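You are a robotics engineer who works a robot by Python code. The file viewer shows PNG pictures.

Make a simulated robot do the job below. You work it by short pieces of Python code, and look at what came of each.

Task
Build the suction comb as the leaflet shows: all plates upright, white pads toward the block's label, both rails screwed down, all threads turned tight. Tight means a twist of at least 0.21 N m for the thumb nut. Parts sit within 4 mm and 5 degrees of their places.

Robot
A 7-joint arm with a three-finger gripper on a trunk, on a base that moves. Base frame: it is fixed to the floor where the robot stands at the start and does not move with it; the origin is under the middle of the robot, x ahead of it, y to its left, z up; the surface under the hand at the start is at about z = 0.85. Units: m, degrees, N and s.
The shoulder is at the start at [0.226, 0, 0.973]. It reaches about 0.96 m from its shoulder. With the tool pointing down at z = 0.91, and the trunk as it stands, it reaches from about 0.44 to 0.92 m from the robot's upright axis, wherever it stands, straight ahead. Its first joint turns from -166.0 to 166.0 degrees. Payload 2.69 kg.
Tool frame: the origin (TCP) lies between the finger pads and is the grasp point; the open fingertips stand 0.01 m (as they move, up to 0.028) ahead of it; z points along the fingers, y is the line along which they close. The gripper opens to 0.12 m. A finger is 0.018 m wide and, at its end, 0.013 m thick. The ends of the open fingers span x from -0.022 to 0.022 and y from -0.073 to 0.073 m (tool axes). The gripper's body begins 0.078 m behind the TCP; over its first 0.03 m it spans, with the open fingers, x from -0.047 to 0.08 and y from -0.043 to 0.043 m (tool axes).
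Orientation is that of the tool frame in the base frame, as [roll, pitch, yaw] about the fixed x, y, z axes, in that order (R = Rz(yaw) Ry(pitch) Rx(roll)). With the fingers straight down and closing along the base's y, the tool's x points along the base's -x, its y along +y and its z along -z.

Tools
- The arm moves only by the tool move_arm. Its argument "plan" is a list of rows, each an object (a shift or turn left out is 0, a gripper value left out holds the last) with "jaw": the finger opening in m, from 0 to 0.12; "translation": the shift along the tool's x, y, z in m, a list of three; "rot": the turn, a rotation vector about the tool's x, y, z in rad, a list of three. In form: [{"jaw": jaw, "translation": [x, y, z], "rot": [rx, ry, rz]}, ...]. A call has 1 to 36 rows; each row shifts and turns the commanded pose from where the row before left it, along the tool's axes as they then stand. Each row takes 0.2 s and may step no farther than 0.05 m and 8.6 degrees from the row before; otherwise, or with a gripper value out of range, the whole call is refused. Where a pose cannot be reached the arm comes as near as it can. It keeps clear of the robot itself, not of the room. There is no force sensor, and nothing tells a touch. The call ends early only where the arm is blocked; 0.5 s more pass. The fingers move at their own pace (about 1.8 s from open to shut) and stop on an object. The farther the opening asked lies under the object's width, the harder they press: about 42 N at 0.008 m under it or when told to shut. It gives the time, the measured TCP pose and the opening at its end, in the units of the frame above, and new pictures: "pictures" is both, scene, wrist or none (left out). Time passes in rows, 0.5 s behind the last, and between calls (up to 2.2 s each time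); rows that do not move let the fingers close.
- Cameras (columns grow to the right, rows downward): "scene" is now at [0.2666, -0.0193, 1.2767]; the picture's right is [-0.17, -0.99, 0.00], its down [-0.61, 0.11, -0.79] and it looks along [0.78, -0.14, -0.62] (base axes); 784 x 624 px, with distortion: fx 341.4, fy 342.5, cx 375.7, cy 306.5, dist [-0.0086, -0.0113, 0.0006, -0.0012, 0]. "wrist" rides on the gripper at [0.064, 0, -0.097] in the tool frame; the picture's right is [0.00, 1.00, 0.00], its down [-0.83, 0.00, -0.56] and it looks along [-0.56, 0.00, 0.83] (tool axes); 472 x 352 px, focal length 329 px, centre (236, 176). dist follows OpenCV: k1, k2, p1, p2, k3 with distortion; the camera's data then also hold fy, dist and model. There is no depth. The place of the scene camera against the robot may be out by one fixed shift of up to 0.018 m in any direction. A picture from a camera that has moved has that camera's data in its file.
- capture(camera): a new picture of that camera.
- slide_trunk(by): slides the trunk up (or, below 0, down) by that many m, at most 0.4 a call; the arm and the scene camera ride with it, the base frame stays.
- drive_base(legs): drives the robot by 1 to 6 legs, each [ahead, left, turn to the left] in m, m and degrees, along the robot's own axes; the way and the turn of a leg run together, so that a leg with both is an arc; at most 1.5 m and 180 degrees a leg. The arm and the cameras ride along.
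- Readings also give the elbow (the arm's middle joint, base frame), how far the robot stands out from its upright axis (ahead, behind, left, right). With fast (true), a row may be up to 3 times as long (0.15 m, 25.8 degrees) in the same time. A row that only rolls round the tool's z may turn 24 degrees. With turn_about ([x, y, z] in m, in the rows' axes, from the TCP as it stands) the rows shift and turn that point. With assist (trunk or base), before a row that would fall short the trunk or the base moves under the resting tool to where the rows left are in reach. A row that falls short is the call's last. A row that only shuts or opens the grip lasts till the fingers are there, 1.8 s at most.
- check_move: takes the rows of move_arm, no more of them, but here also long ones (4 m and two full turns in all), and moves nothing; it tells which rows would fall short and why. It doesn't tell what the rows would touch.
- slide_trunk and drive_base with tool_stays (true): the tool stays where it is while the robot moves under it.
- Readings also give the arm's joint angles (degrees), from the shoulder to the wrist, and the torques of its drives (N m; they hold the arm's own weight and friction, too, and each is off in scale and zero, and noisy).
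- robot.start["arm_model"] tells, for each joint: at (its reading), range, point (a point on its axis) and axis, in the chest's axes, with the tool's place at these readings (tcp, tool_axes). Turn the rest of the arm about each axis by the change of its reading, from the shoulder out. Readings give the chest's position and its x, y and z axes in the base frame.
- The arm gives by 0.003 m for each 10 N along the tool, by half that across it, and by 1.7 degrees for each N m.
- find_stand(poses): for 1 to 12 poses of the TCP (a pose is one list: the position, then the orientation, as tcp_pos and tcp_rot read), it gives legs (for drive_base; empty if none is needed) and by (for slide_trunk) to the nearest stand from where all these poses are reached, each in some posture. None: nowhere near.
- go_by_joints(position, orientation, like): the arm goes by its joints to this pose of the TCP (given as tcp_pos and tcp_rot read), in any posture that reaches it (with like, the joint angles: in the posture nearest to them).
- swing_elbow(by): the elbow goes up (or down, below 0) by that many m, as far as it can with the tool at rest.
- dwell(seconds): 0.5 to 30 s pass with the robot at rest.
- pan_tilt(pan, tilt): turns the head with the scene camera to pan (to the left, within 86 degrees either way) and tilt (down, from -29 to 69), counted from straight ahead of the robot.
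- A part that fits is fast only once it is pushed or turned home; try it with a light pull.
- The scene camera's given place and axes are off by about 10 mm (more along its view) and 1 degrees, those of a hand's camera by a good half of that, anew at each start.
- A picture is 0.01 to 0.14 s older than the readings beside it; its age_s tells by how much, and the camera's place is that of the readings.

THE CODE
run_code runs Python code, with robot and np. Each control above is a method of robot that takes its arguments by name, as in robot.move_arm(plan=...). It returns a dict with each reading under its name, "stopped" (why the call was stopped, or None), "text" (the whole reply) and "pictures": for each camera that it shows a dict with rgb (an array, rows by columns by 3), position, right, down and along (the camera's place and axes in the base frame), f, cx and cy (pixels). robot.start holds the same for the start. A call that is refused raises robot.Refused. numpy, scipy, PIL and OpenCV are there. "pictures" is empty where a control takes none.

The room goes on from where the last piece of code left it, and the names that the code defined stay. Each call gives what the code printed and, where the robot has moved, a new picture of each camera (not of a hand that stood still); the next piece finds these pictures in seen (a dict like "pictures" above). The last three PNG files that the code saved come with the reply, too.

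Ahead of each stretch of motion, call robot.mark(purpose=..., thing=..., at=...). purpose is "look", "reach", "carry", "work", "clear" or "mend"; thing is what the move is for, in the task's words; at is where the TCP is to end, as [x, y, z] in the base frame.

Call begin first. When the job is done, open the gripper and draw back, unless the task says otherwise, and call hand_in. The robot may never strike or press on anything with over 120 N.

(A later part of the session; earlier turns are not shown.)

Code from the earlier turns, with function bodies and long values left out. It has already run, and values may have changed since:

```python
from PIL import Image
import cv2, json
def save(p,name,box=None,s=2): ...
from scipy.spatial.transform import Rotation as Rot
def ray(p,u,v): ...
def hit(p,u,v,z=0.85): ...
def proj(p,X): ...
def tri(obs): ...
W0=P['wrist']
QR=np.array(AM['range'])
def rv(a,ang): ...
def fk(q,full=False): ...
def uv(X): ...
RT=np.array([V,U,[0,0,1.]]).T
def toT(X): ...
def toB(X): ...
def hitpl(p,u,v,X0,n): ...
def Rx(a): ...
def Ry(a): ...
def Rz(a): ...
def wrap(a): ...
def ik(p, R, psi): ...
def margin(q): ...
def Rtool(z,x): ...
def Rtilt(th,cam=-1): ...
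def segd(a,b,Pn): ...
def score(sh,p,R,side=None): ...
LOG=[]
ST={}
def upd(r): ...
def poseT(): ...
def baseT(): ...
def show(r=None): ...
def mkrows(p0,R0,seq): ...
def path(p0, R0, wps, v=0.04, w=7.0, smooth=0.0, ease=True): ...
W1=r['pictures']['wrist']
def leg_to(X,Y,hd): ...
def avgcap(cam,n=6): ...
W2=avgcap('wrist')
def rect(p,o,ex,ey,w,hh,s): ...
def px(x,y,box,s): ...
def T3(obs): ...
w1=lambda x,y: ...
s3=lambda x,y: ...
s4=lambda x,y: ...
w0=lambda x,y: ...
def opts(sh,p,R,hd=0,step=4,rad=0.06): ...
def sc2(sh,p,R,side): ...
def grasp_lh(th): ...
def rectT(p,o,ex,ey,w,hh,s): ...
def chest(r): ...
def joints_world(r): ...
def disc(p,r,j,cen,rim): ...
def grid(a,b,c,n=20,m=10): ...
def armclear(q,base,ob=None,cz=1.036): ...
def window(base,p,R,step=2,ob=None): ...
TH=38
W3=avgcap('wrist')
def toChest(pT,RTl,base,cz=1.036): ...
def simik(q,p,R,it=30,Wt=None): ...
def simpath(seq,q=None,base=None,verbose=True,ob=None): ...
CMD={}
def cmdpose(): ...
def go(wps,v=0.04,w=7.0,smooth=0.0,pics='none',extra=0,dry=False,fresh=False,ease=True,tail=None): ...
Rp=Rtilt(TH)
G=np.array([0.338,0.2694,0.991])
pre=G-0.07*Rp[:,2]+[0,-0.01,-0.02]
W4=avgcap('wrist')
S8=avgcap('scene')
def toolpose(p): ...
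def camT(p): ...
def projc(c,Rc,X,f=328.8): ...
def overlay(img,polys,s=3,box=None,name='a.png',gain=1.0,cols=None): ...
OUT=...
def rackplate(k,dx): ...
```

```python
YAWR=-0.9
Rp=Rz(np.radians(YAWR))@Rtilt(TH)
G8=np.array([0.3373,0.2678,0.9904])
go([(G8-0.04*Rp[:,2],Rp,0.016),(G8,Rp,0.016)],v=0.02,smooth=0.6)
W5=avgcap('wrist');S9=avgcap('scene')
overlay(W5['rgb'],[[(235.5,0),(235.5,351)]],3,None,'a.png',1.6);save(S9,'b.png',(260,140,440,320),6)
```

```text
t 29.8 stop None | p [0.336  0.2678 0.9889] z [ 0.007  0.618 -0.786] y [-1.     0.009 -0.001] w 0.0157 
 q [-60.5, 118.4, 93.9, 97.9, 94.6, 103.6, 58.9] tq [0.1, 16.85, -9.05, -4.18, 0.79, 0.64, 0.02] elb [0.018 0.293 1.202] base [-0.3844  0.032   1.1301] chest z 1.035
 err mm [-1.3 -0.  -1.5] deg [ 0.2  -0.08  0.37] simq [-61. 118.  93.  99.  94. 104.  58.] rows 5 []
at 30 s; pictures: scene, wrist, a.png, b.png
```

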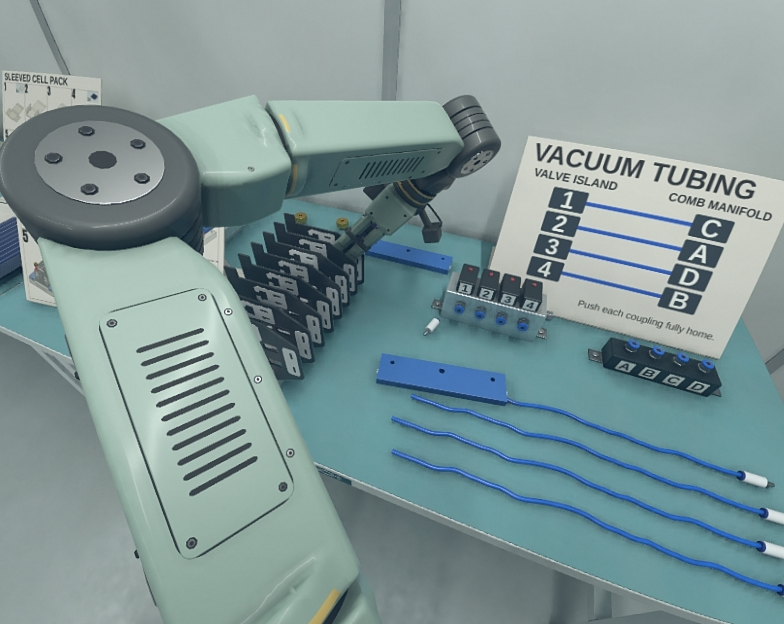

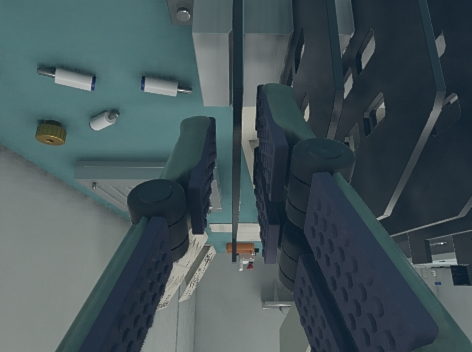

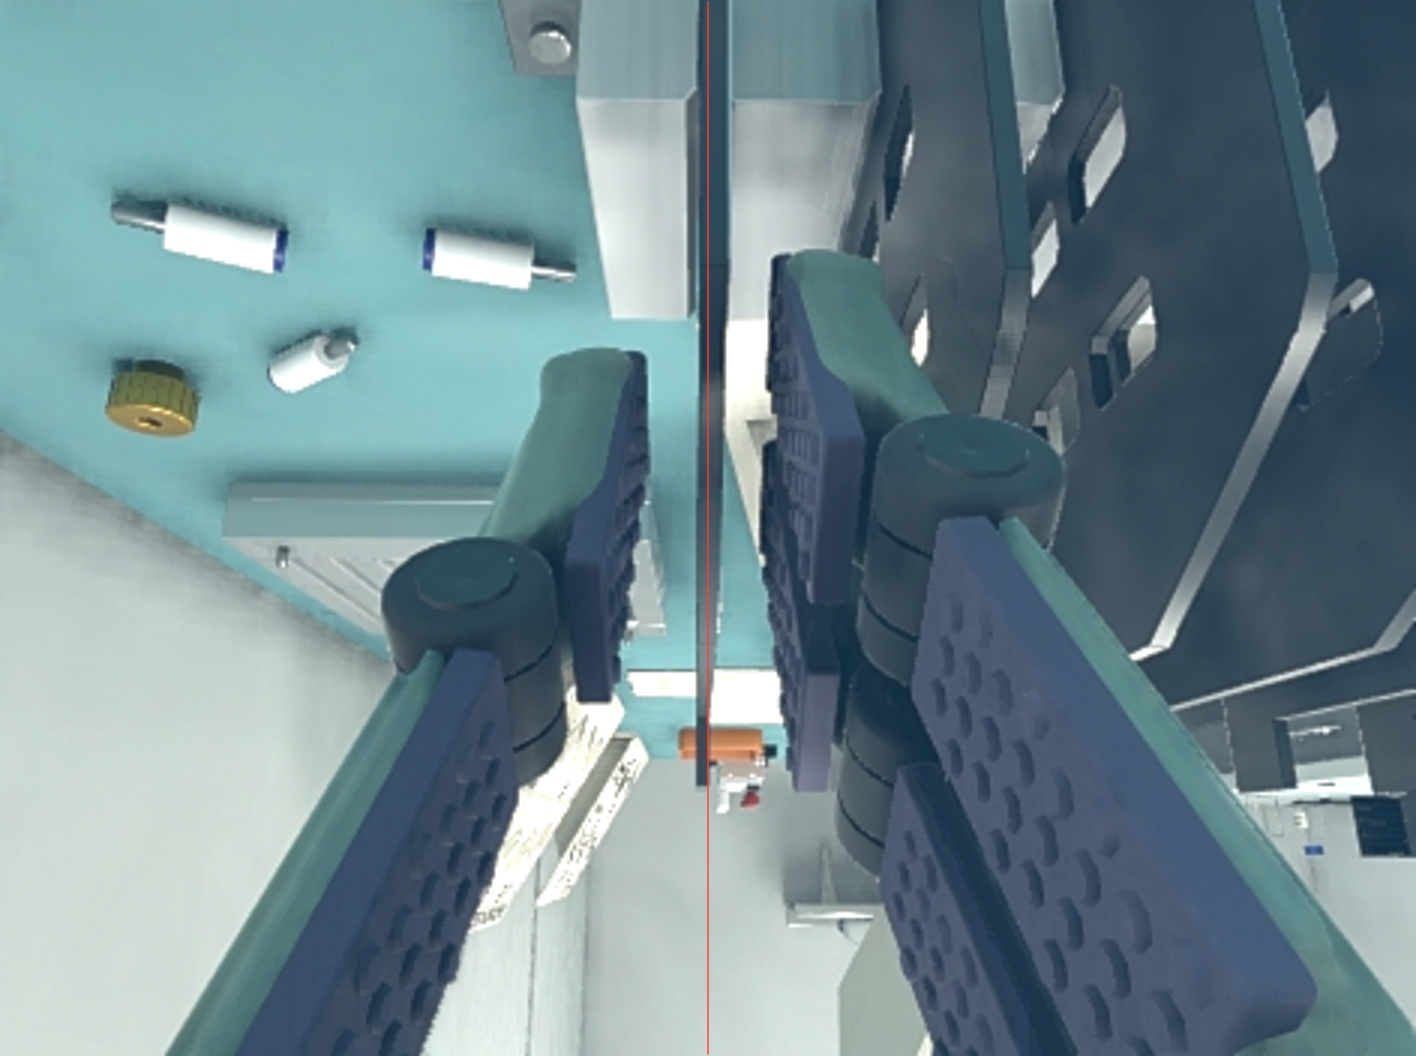

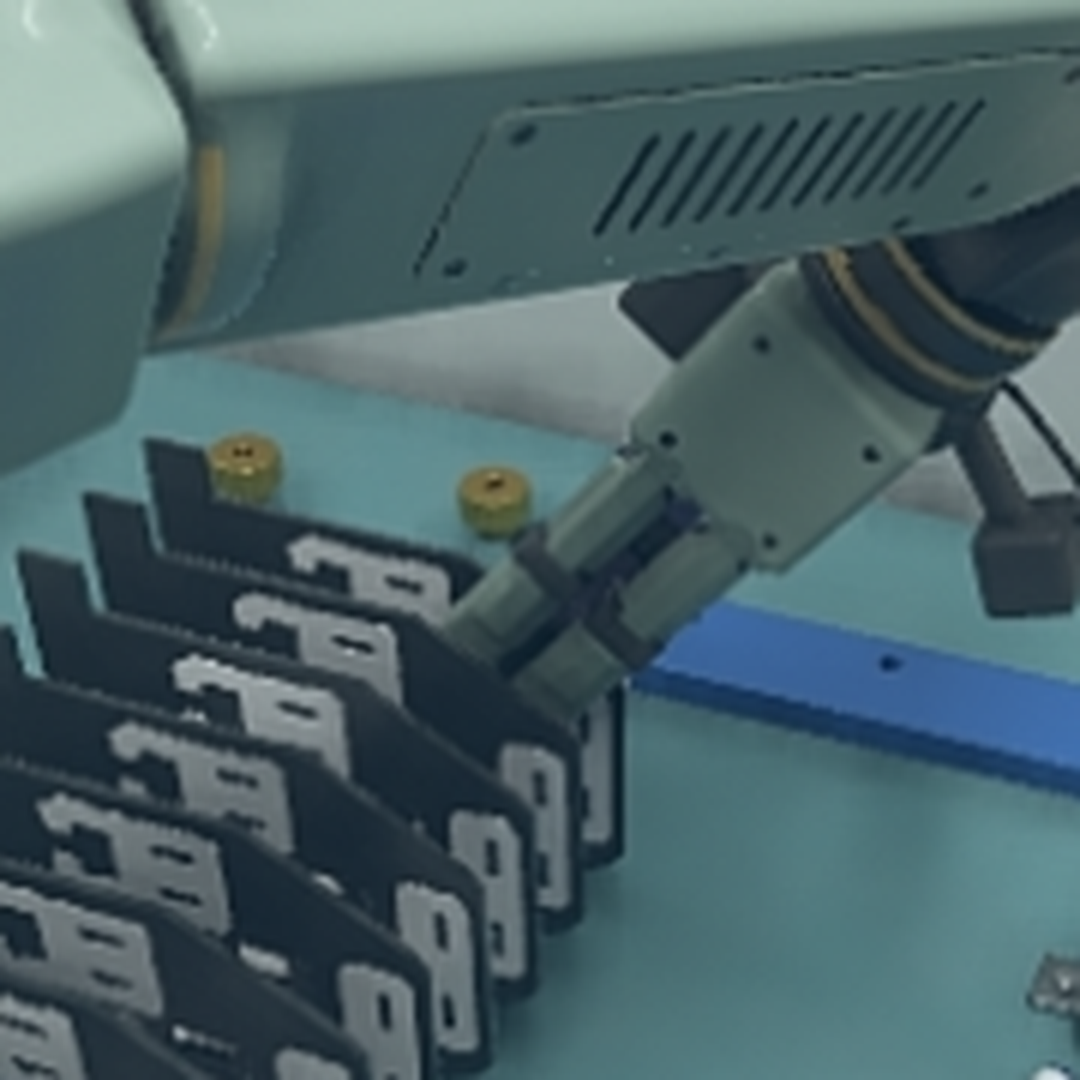

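```python
def jaw(w,n=1):
    r=upd(robot.move_arm(plan=[{'jaw':float(w)}]*n,pictures='none'));show();return r
jaw(0.0)
W6=avgcap('wrist')
overlay(W6['rgb'],[[(235.5,0),(235.5,351)]],3,None,'a.png',1.6)
```

```text
t 30.8 stop None | p [0.3358 0.2679 0.9889] z [ 0.005  0.618 -0.786] y [-1.     0.008 -0.   ] w 0.0031 
 q [-60.4, 118.4, 94.0, 97.9, 94.6, 103.6, 58.9] tq [0.31, 16.91, -8.99, -4.34, 0.82, 0.67, 0.01] elb [0.018 0.293 1.202] base [-0.3844  0.032   1.1301] chest z 1.035
at 31 s; pictures: scene, wrist, a.png
```

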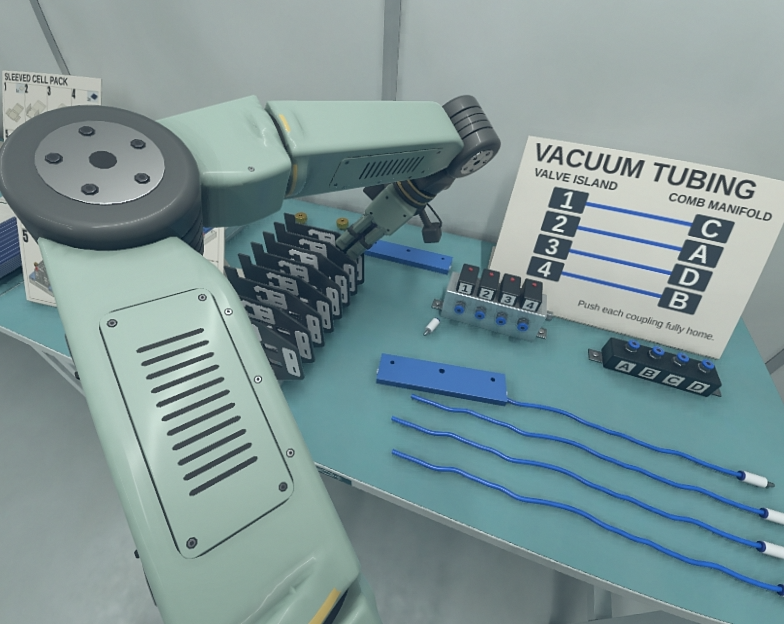

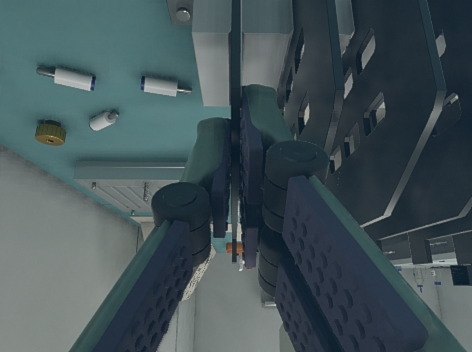

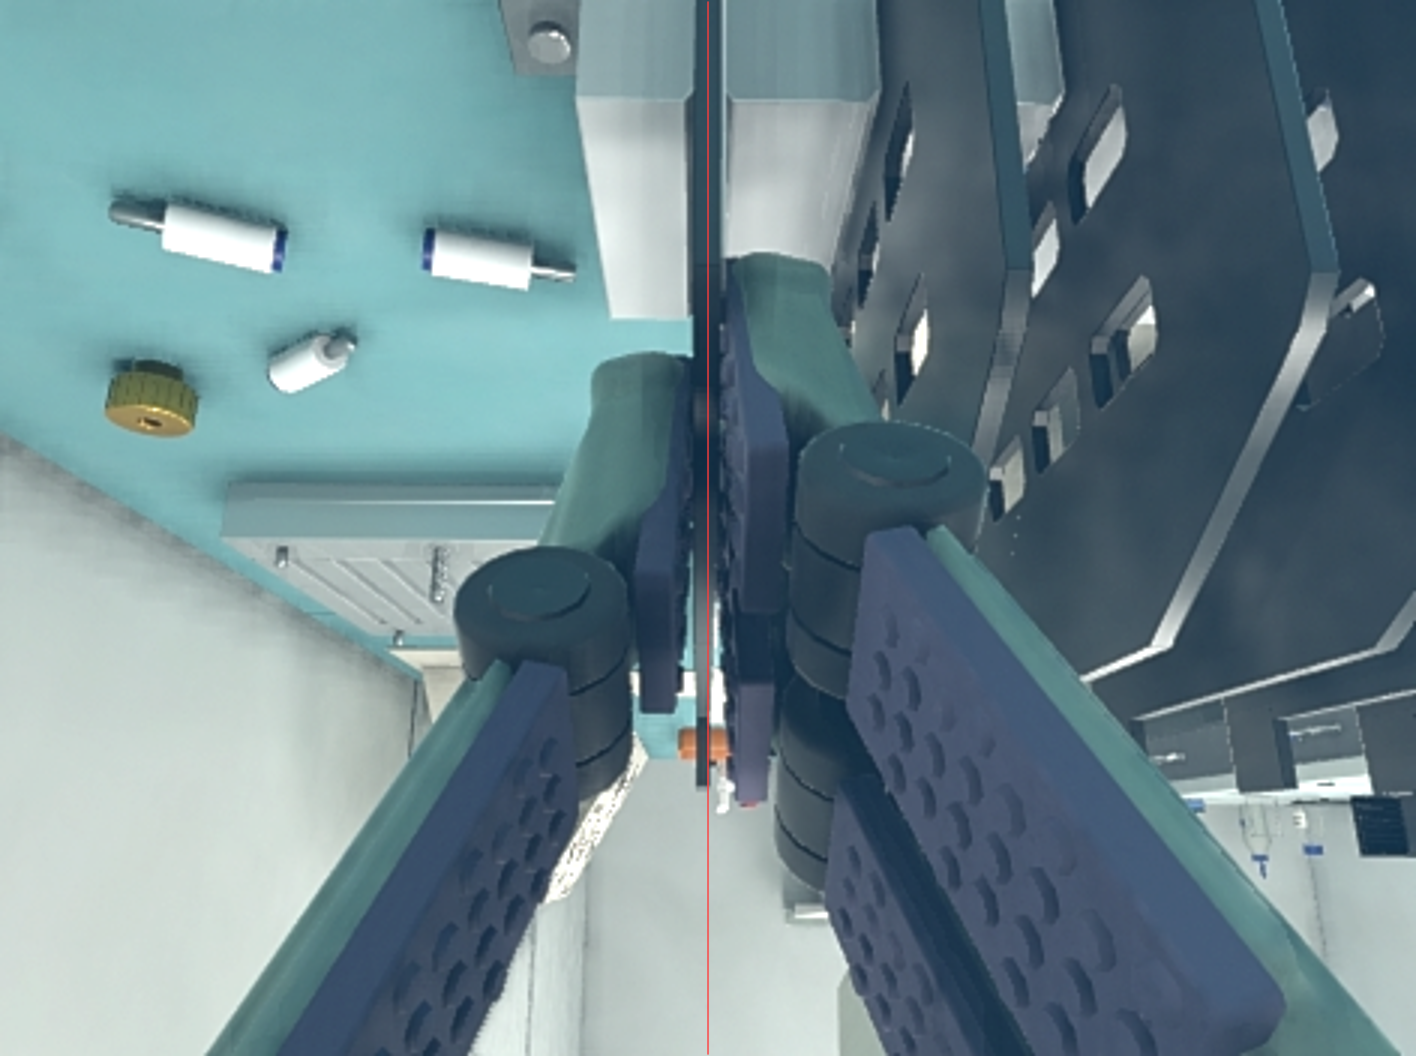

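```python
def Rp_(th,yaw=-0.7): return Rz(np.radians(yaw))@Rtilt(th)
def carry_wps(G,Rg,base):
    Xc=base[0]+0.74
    return [(G+[0,0,0.03],Rg),(G+[0,-0.003,0.068],Rp_(TH-4,YAWR)),(np.array([G[0]+0.3*(Xc-G[0]),G[1]-0.05,1.115]),Rp_(TH-28)),(np.array([Xc,base[1]+0.0,1.15]),Rp_(TH-90))]
def transit(q,b0,b1):
    return np.min([armclear(q,np.array(b0)+t*(np.array(b1)-b0))[0] for t in np.linspace(0,1,40)],0)
wp=carry_wps(G8,Rp,baseT())
seq=path(*cmdpose(),wp,0.035,7,0.8)
q,mc,me=simpath(seq);print(transit(q,baseT(),[-0.32,0.82,0]))
print(robot.check_move(plan=mkrows(*cmdpose(),seq))['text'])
```

```text
0 [0.337 0.268 1.007] [-61. 120.  92.  98.  93. 104.  60.] err 0.0000 E [0.018 0.297 1.213] [0.171 0.152 0.161 0.139]
1 [0.337 0.266 1.039] [-61. 121.  89.  95.  90. 106.  63.] err 0.0000 E [0.013 0.293 1.224] [0.181 0.164 0.179 0.171]
2 [0.338 0.258 1.064] [-62. 122.  86.  91.  86. 107.  66.] err 0.0000 E [0.011 0.291 1.228] [0.186 0.169 0.189 0.195]
3 [0.34  0.246 1.081] [-61. 121.  83.  87.  81. 108.  68.] err 0.0000 E [0.012 0.29  1.228] [0.185 0.167 0.192 0.215]
4 [0.341 0.233 1.097] [-61. 121.  80.  82.  77. 110.  69.] err 0.0000 E [0.015 0.29  1.226] [0.183 0.164 0.192 0.233]
5 [0.343 0.219 1.11 ] [-60. 120.  78.  78.  73. 111.  69.] err 0.0000 E [0.02  0.288 1.223] [0.179 0.159 0.189 0.248]
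6 [0.344 0.201 1.118] [-59. 119.  75.  75.  68. 111.  68.] err 0.0000 E [0.025 0.289 1.218] [0.173 0.152 0.182 0.257]
7 [0.345 0.181 1.122] [-58. 117.  73.  74.  64. 111.  67.] err 0.0000 E [0.03 0.29 1.21] [0.165 0.142 0.173 0.261]
8 [0.347 0.161 1.126] [-57. 115.  71.  73.  61. 110.  65.] err 0.0000 E [0.035 0.292 1.201] [0.156 0.132 0.163 0.262]
9 [0.348 0.141 1.129] [-57. 114.  69.  72.  57. 109.  63.] err 0.0000 E [0.04  0.295 1.191] [0.146 0.121 0.152 0.262]
10 [0.349 0.122 1.133] [-57. 111.  67.  72.  53. 107.  60.] err 0.0000 E [0.044 0.298 1.18 ] [0.135 0.109 0.14  0.26 ]
11 [0.351 0.102 1.137] [-56. 109.  66.  72.  50. 105.  58.] err 0.0000 E [0.048 0.302 1.167] [0.122 0.096 0.126 0.256]
12 [0.352 0.082 1.141] [-56. 106.  64.  73.  47. 102.  56.] err 0.0000 E [0.052 0.305 1.153] [0.108 0.081 0.112 0.25 ]
13 [0.354 0.062 1.144] [-56. 104.  62.  74.  44.  98.  54.] err 0.0000 E [0.056 0.309 1.137] [0.093 0.065 0.095 0.244]
14 [0.355 0.042 1.148] [-55. 101.  61.  76.  42.  95.  53.] err 0.0000 E [0.06  0.311 1.119] [0.076 0.047 0.078 0.236]
15 [0.356 0.032 1.15 ] [-55.  99.  60.  77.  41.  92.  52.] err 0.0000 E [0.062 0.312 1.11 ] [0.067 0.038 0.069 0.233]
[0.0494 0.0209 0.0109 0.1067]
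every row is in reach
at 31 s; pictures: scene, wrist
```

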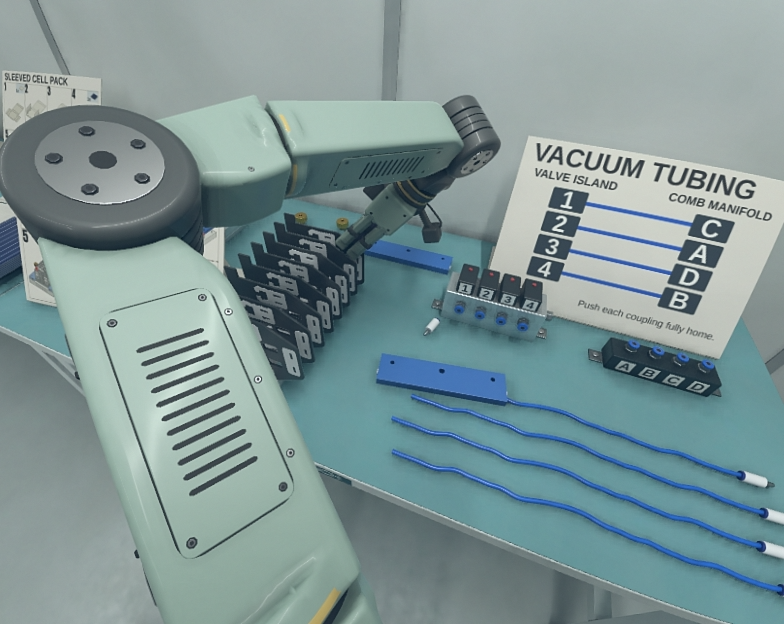

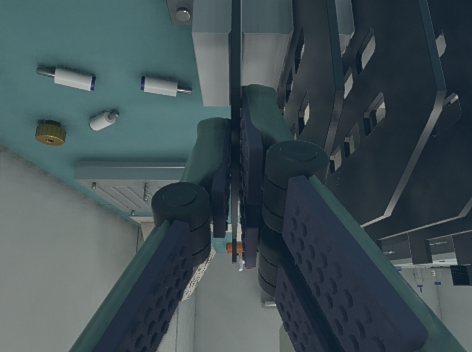

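```python
def carry_wps(G,Rg,base,zc=1.2,thc=TH-90,dx=0.72,dy=0.0):
    Xc=base[0]+dx
    return [(G+[0,0,0.03],Rg),(G+[0,-0.003,0.068],Rp_(TH-4,YAWR)),(np.array([G[0]+0.3*(Xc-G[0]),G[1]-0.05,1.125]),Rp_(TH-30)),(np.array([Xc,base[1]+dy,zc]),Rp_(thc))]
PB=[-0.32,0.83,0]
for zc,thc,dx,dy in ((1.2,-52,0.72,0),(1.22,-52,0.72,0),(1.2,-52,0.70,0),(1.2,-35,0.72,0),(1.2,-35,0.72,0.08),(1.2,-52,0.72,0.08),(1.18,-25,0.72,0.05),(1.2,-52,0.72,-0.06),(1.24,-52,0.72,0.0)):
    seq=path(*cmdpose(),carry_wps(G8,Rp,baseT(),zc,thc,dx,dy),0.035,7,0.8)
    q,mc,me=simpath(seq,verbose=False);tr=transit(q,baseT(),PB)
    p1=seq[-1][0]+[PB[0]-baseT()[0],PB[1]-baseT()[1],0]
    out=[]
    for Xs in (0.555,0.386):
        s2=path(p1,seq[-1][1],[(np.array([Xs,0.79,1.05]),Rp_(TH-90)),(np.array([Xs,0.79,0.985]),Rp_(TH-90))],0.035,7,0.8)
        q2,mc2,me2=simpath(s2,q,PB,False);out+=[round(mc2,3),round(me2,4),armclear(q2,PB)[1].round(3)]
    print(zc,thc,dx,dy,len(seq),round(mc,3),round(me,4),tr.round(3),out)
```

```text
1.2 -52 0.72 0 16 0.068 0.0 [0.078 0.051 0.048 0.144] [np.float64(0.039), np.float64(0.0), array([0.209, 1.026, 1.047]), np.float64(0.088), np.float64(0.0), array([0.089, 1.14 , 1.012])]
1.22 -52 0.72 0 16 0.079 0.0 [0.084 0.058 0.058 0.163] [np.float64(0.039), np.float64(0.0), array([0.209, 1.026, 1.048]), np.float64(0.088), np.float64(0.0), array([0.089, 1.141, 1.012])]
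1.2 -52 0.7 0 16 0.073 0.0 [0.084 0.055 0.056 0.138] [np.float64(0.039), np.float64(0.0), array([0.208, 1.026, 1.048]), np.float64(0.088), np.float64(0.0), array([0.088, 1.141, 1.014])]
1.2 -35 0.72 0 13 0.117 0.0 [0.1   0.073 0.085 0.178] [np.float64(0.039), np.float64(0.0), array([0.209, 1.025, 1.046]), np.float64(0.088), np.float64(0.0), array([0.089, 1.14 , 1.009])]
1.2 -35 0.72 0.08 13 0.116 0.0 [0.112 0.086 0.091 0.177] [np.float64(0.039), np.float64(0.0), array([0.209, 1.025, 1.047]), np.float64(0.088), np.float64(0.0), array([0.089, 1.141, 1.012])]
1.2 -52 0.72 0.08 16 0.075 0.0 [0.086 0.057 0.055 0.142] [np.float64(0.039), np.float64(0.0), array([0.208, 1.026, 1.048]), np.float64(0.088), np.float64(0.0), array([0.088, 1.141, 1.015])]
1.18 -25 0.72 0.05 12 0.129 0.0 [0.115 0.089 0.097 0.173] [np.float64(0.039), np.float64(0.0), array([0.209, 1.025, 1.046]), np.float64(0.088), np.float64(0.0), array([0.089, 1.14 , 1.009])]
1.2 -52 0.72 -0.06 16 0.067 0.0 [0.067 0.042 0.042 0.145] [np.float64(0.039), np.float64(0.0), array([0.209, 1.025, 1.047]), np.float64(0.088), np.float64(0.0), array([0.089, 1.14 , 1.01 ])]
1.24 -52 0.72 0.0 16 0.092 0.0 [0.087 0.06  0.068 0.182] [np.float64(0.039), np.float64(0.0), array([0.209, 1.026, 1.048]), np.float64(0.088), np.float64(0.0), array([0.089, 1.141, 1.013])]
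at 31 s; pictures: none, as the robot has not moved
```

```python
robot.mark(purpose="carry", thing="plate", at=[float(x) for x in toB([0.555,0.79,0.985])])
go(carry_wps(G8,Rp,baseT(),1.21,-35,0.72,0.06),v=0.03,smooth=0.8)
W7=avgcap('wrist');S10=avgcap('scene')
overlay(W7['rgb'],[[(235.5,0),(235.5,351)]],3,None,'a.png',1.3);save(S10,'b.png',(330,40,630,300),5)
print(transit(ST['q'],baseT(),PB))
```

```text
t 34.1 stop None | p [0.3353 0.0905 1.2081] z [-0.007 -0.572 -0.82 ] y [-1.     0.011  0.001] w 0.0031 
 q [-53.8, 113.0, 61.4, 63.1, 44.0, 109.4, 56.4] tq [0.43, 18.54, -8.04, -1.39, -1.02, -0.45, -0.03] elb [0.047 0.28  1.191] base [-0.3844  0.032   1.1301] chest z 1.035
 err mm [-0.4 -1.5 -1.9] deg [0.1  0.08 0.07] simq [-55. 113.  61.  65.  43. 109.  56.] rows 14 []
[0.1072 0.0806 0.0914 0.1874]
at 34 s; pictures: scene, wrist, a.png, b.png
```

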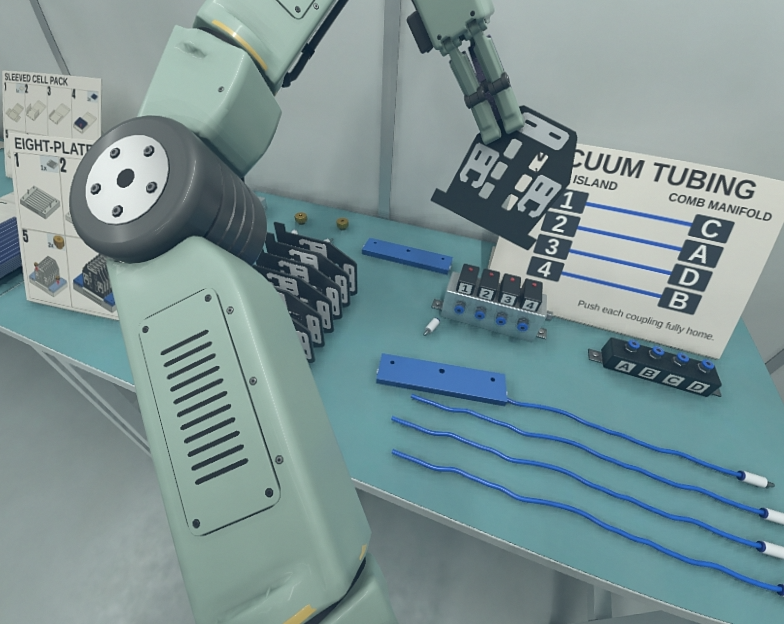

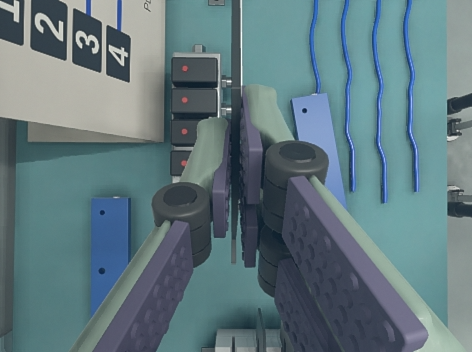

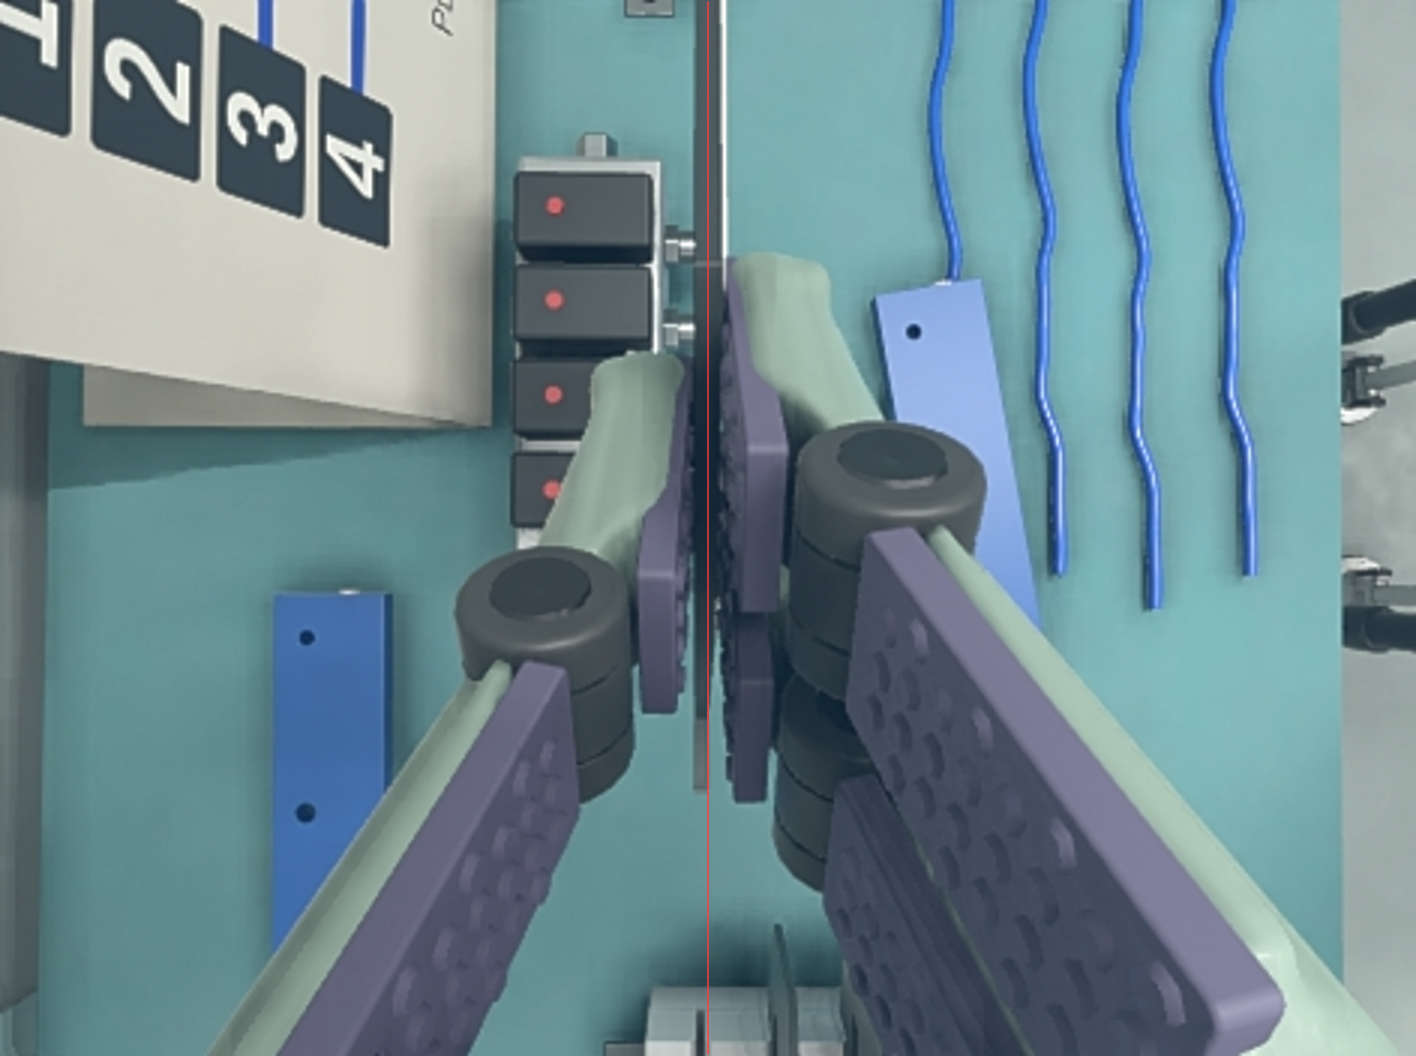

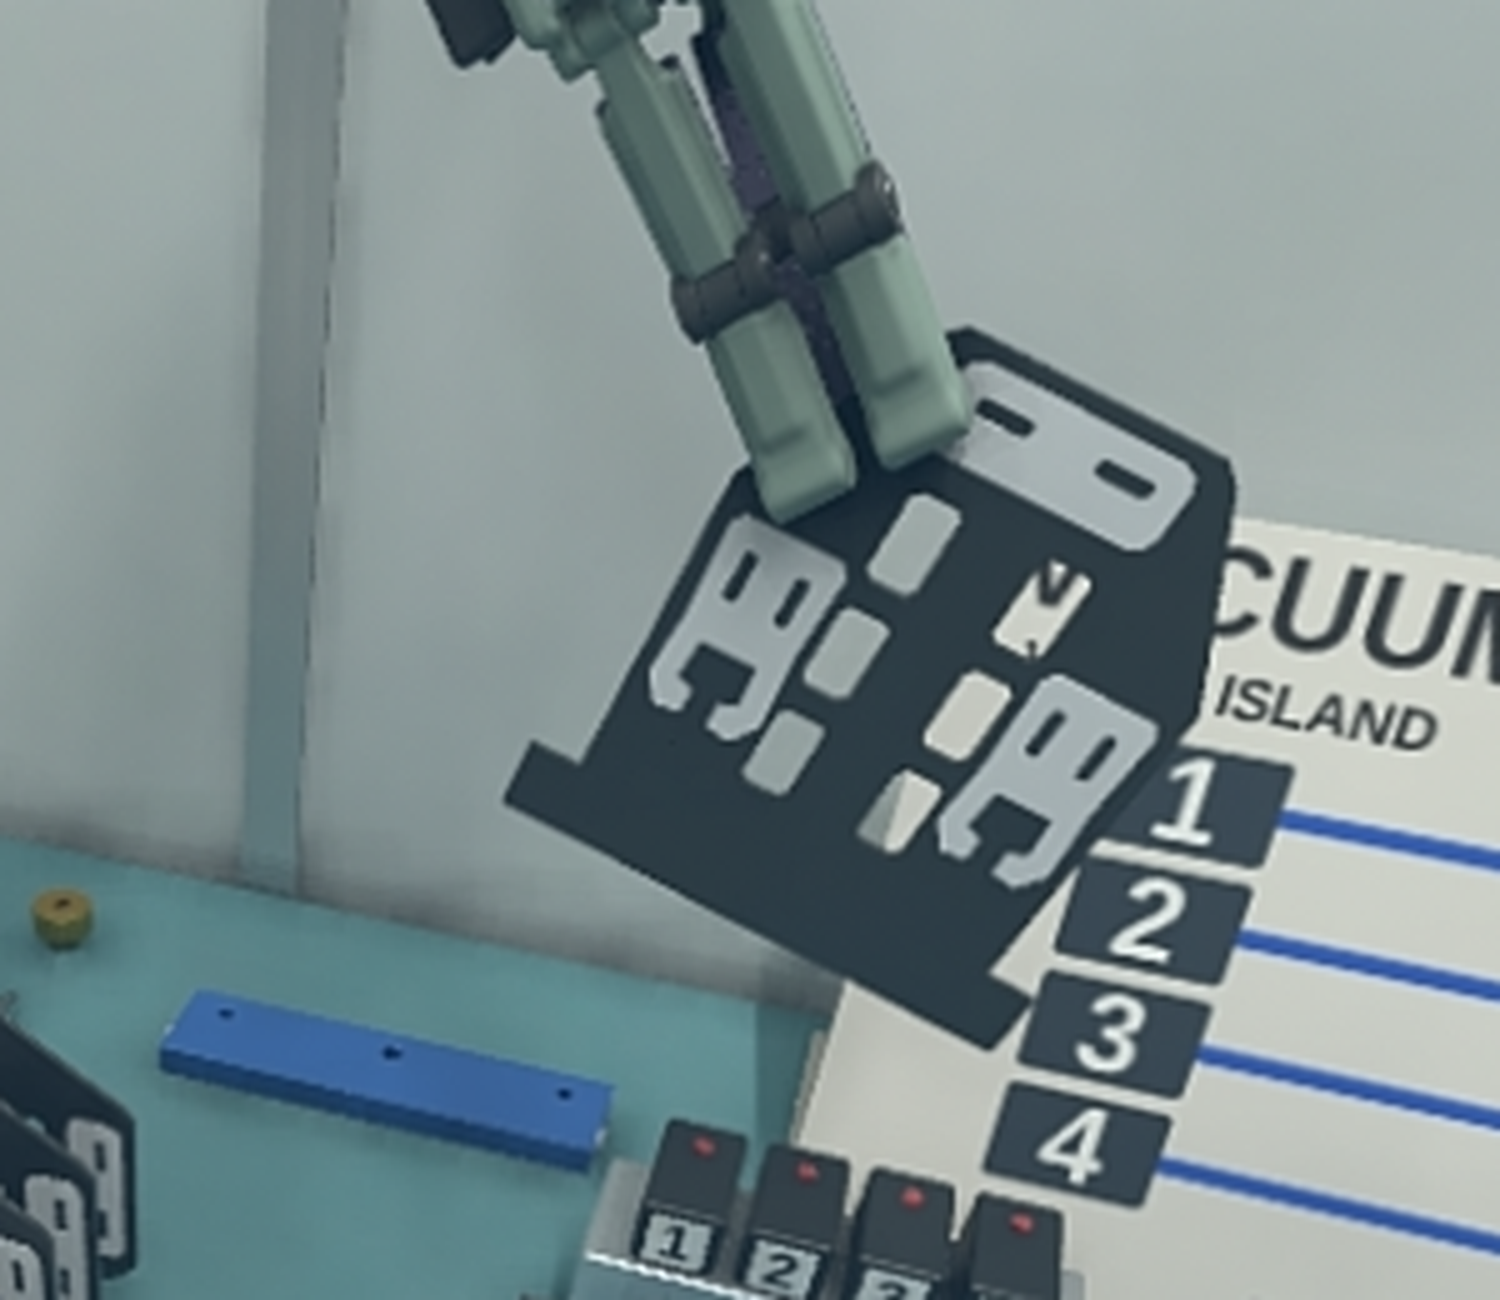

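```python
def drive(X,Y,hd=0):
    b0=baseT();r=upd(robot.drive_base(legs=[leg_to(X,Y,hd)]));b1=baseT();show();print(r['text'].split('head pan')[1].split('\n')[1:])
    if CMD:
        D=Rz(np.radians(b1[2]-b0[2]));CMD['p']=D@(CMD['p']-[b0[0],b0[1],0])+[b1[0],b1[1],0];CMD['R']=D@CMD['R']
        p,R=poseT();print(' err mm',((p-CMD['p'])*1000).round(1),'deg',np.degrees(Rot.from_matrix(R@CMD['R'].T).as_rotvec()).round(2))
    return r
drive(-0.322,0.83)
W8=avgcap('wrist');S11=avgcap('scene')
overlay(W8['rgb'],[[(235.5,0),(235.5,351)]],3,None,'a.png',1.3)
```

```text
t 40.7 stop None | p [0.3933 0.868  1.2074] z [-0.015 -0.571 -0.821] y [-1.     0.025  0.001] w 0.0031 
 q [-53.8, 113.1, 61.4, 63.2, 44.0, 109.4, 56.4] tq [0.2, 19.1, -8.17, -1.7, -0.97, -0.41, -0.02] elb [0.113 1.064 1.19 ] base [-0.3314  0.8161  0.4301] chest z 1.0335
[]
 err mm [ 4.   0.8 -2.6] deg [ 0.2   0.08 -0.03]
at 41 s; pictures: scene, wrist, a.png
```

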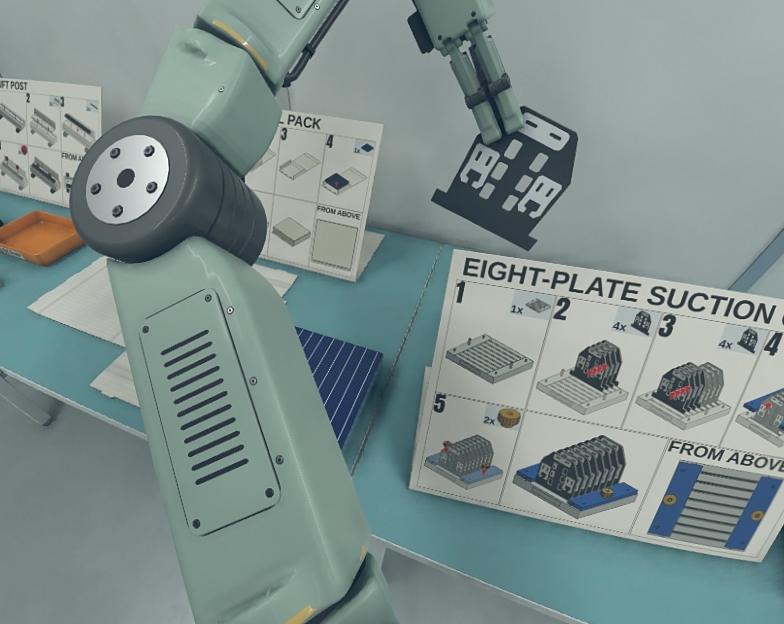

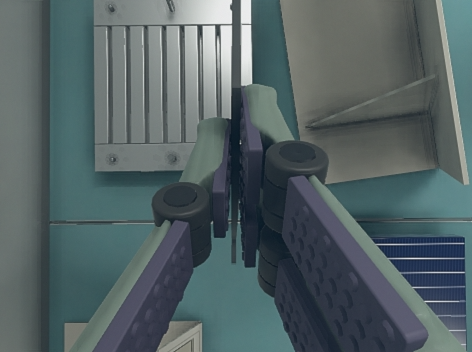

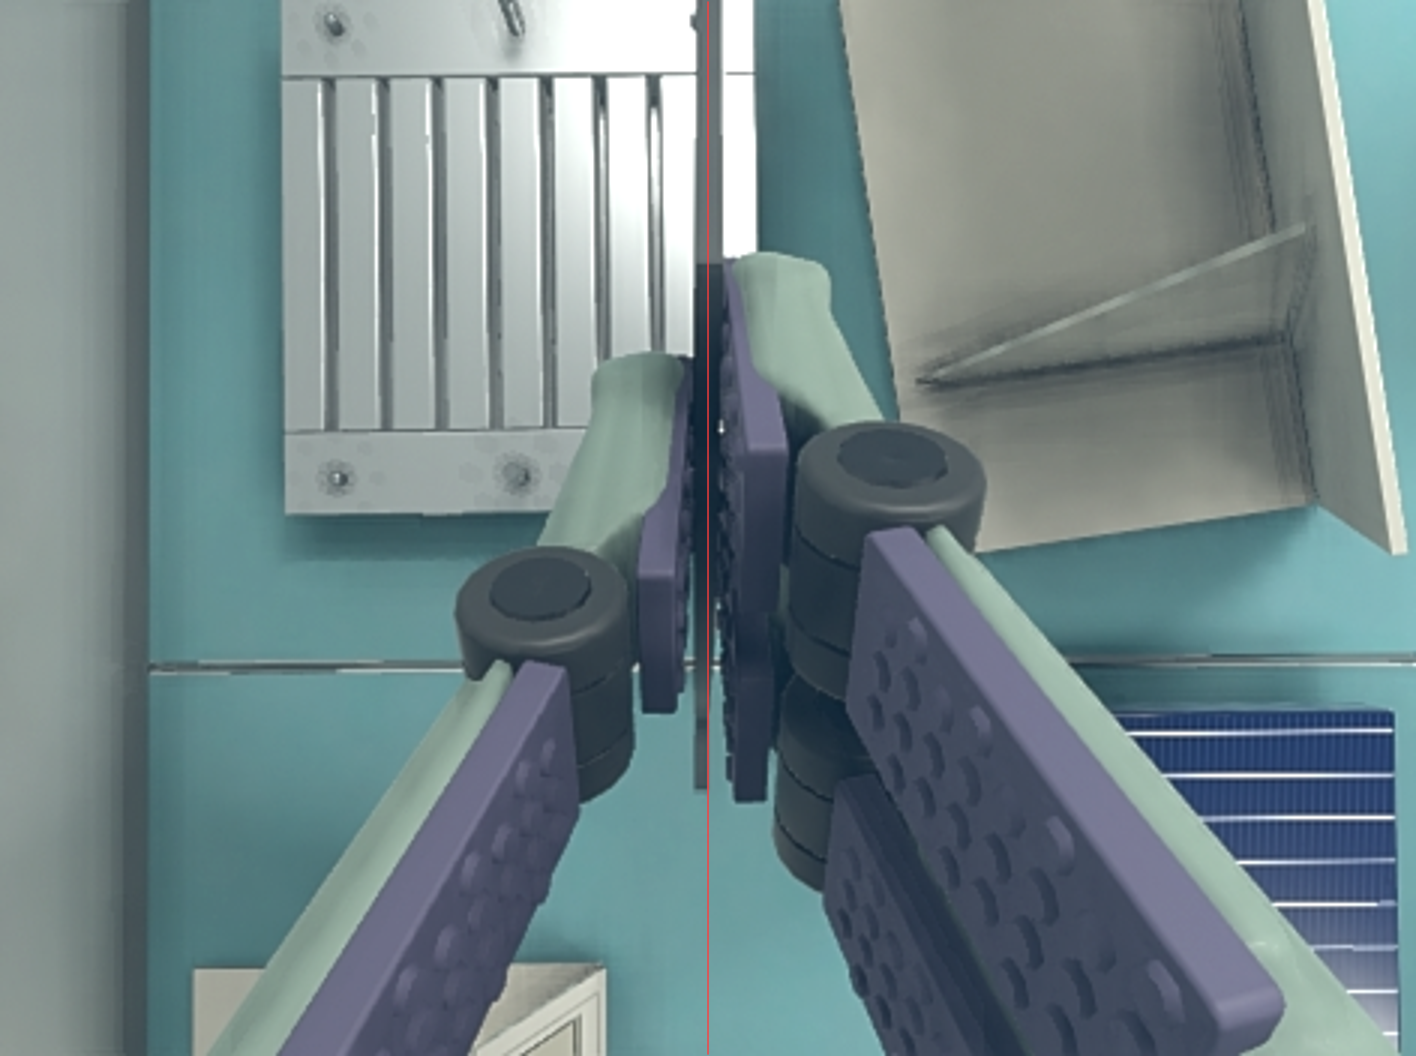

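```python
overlay(W8['rgb'],[],7,(85,0,270,180),'a.png',1.0)
t,R=toolpose(S10)
Rpl=R@Rtilt(TH-90).T   # plate frame when upright
img=rectT(S10,t+Rpl@[-0.0015,0.05,0.05],Rpl@[0,-1,0],Rpl@[0,0,-1],0.22,0.22,6000)
Image.fromarray(img).save('b.png')
overlay(W2['rgb'],[],7,(190,30,380,185),'c.png',1.3)
```

```text
at 41 s; pictures: a.png, b.png, c.png
```

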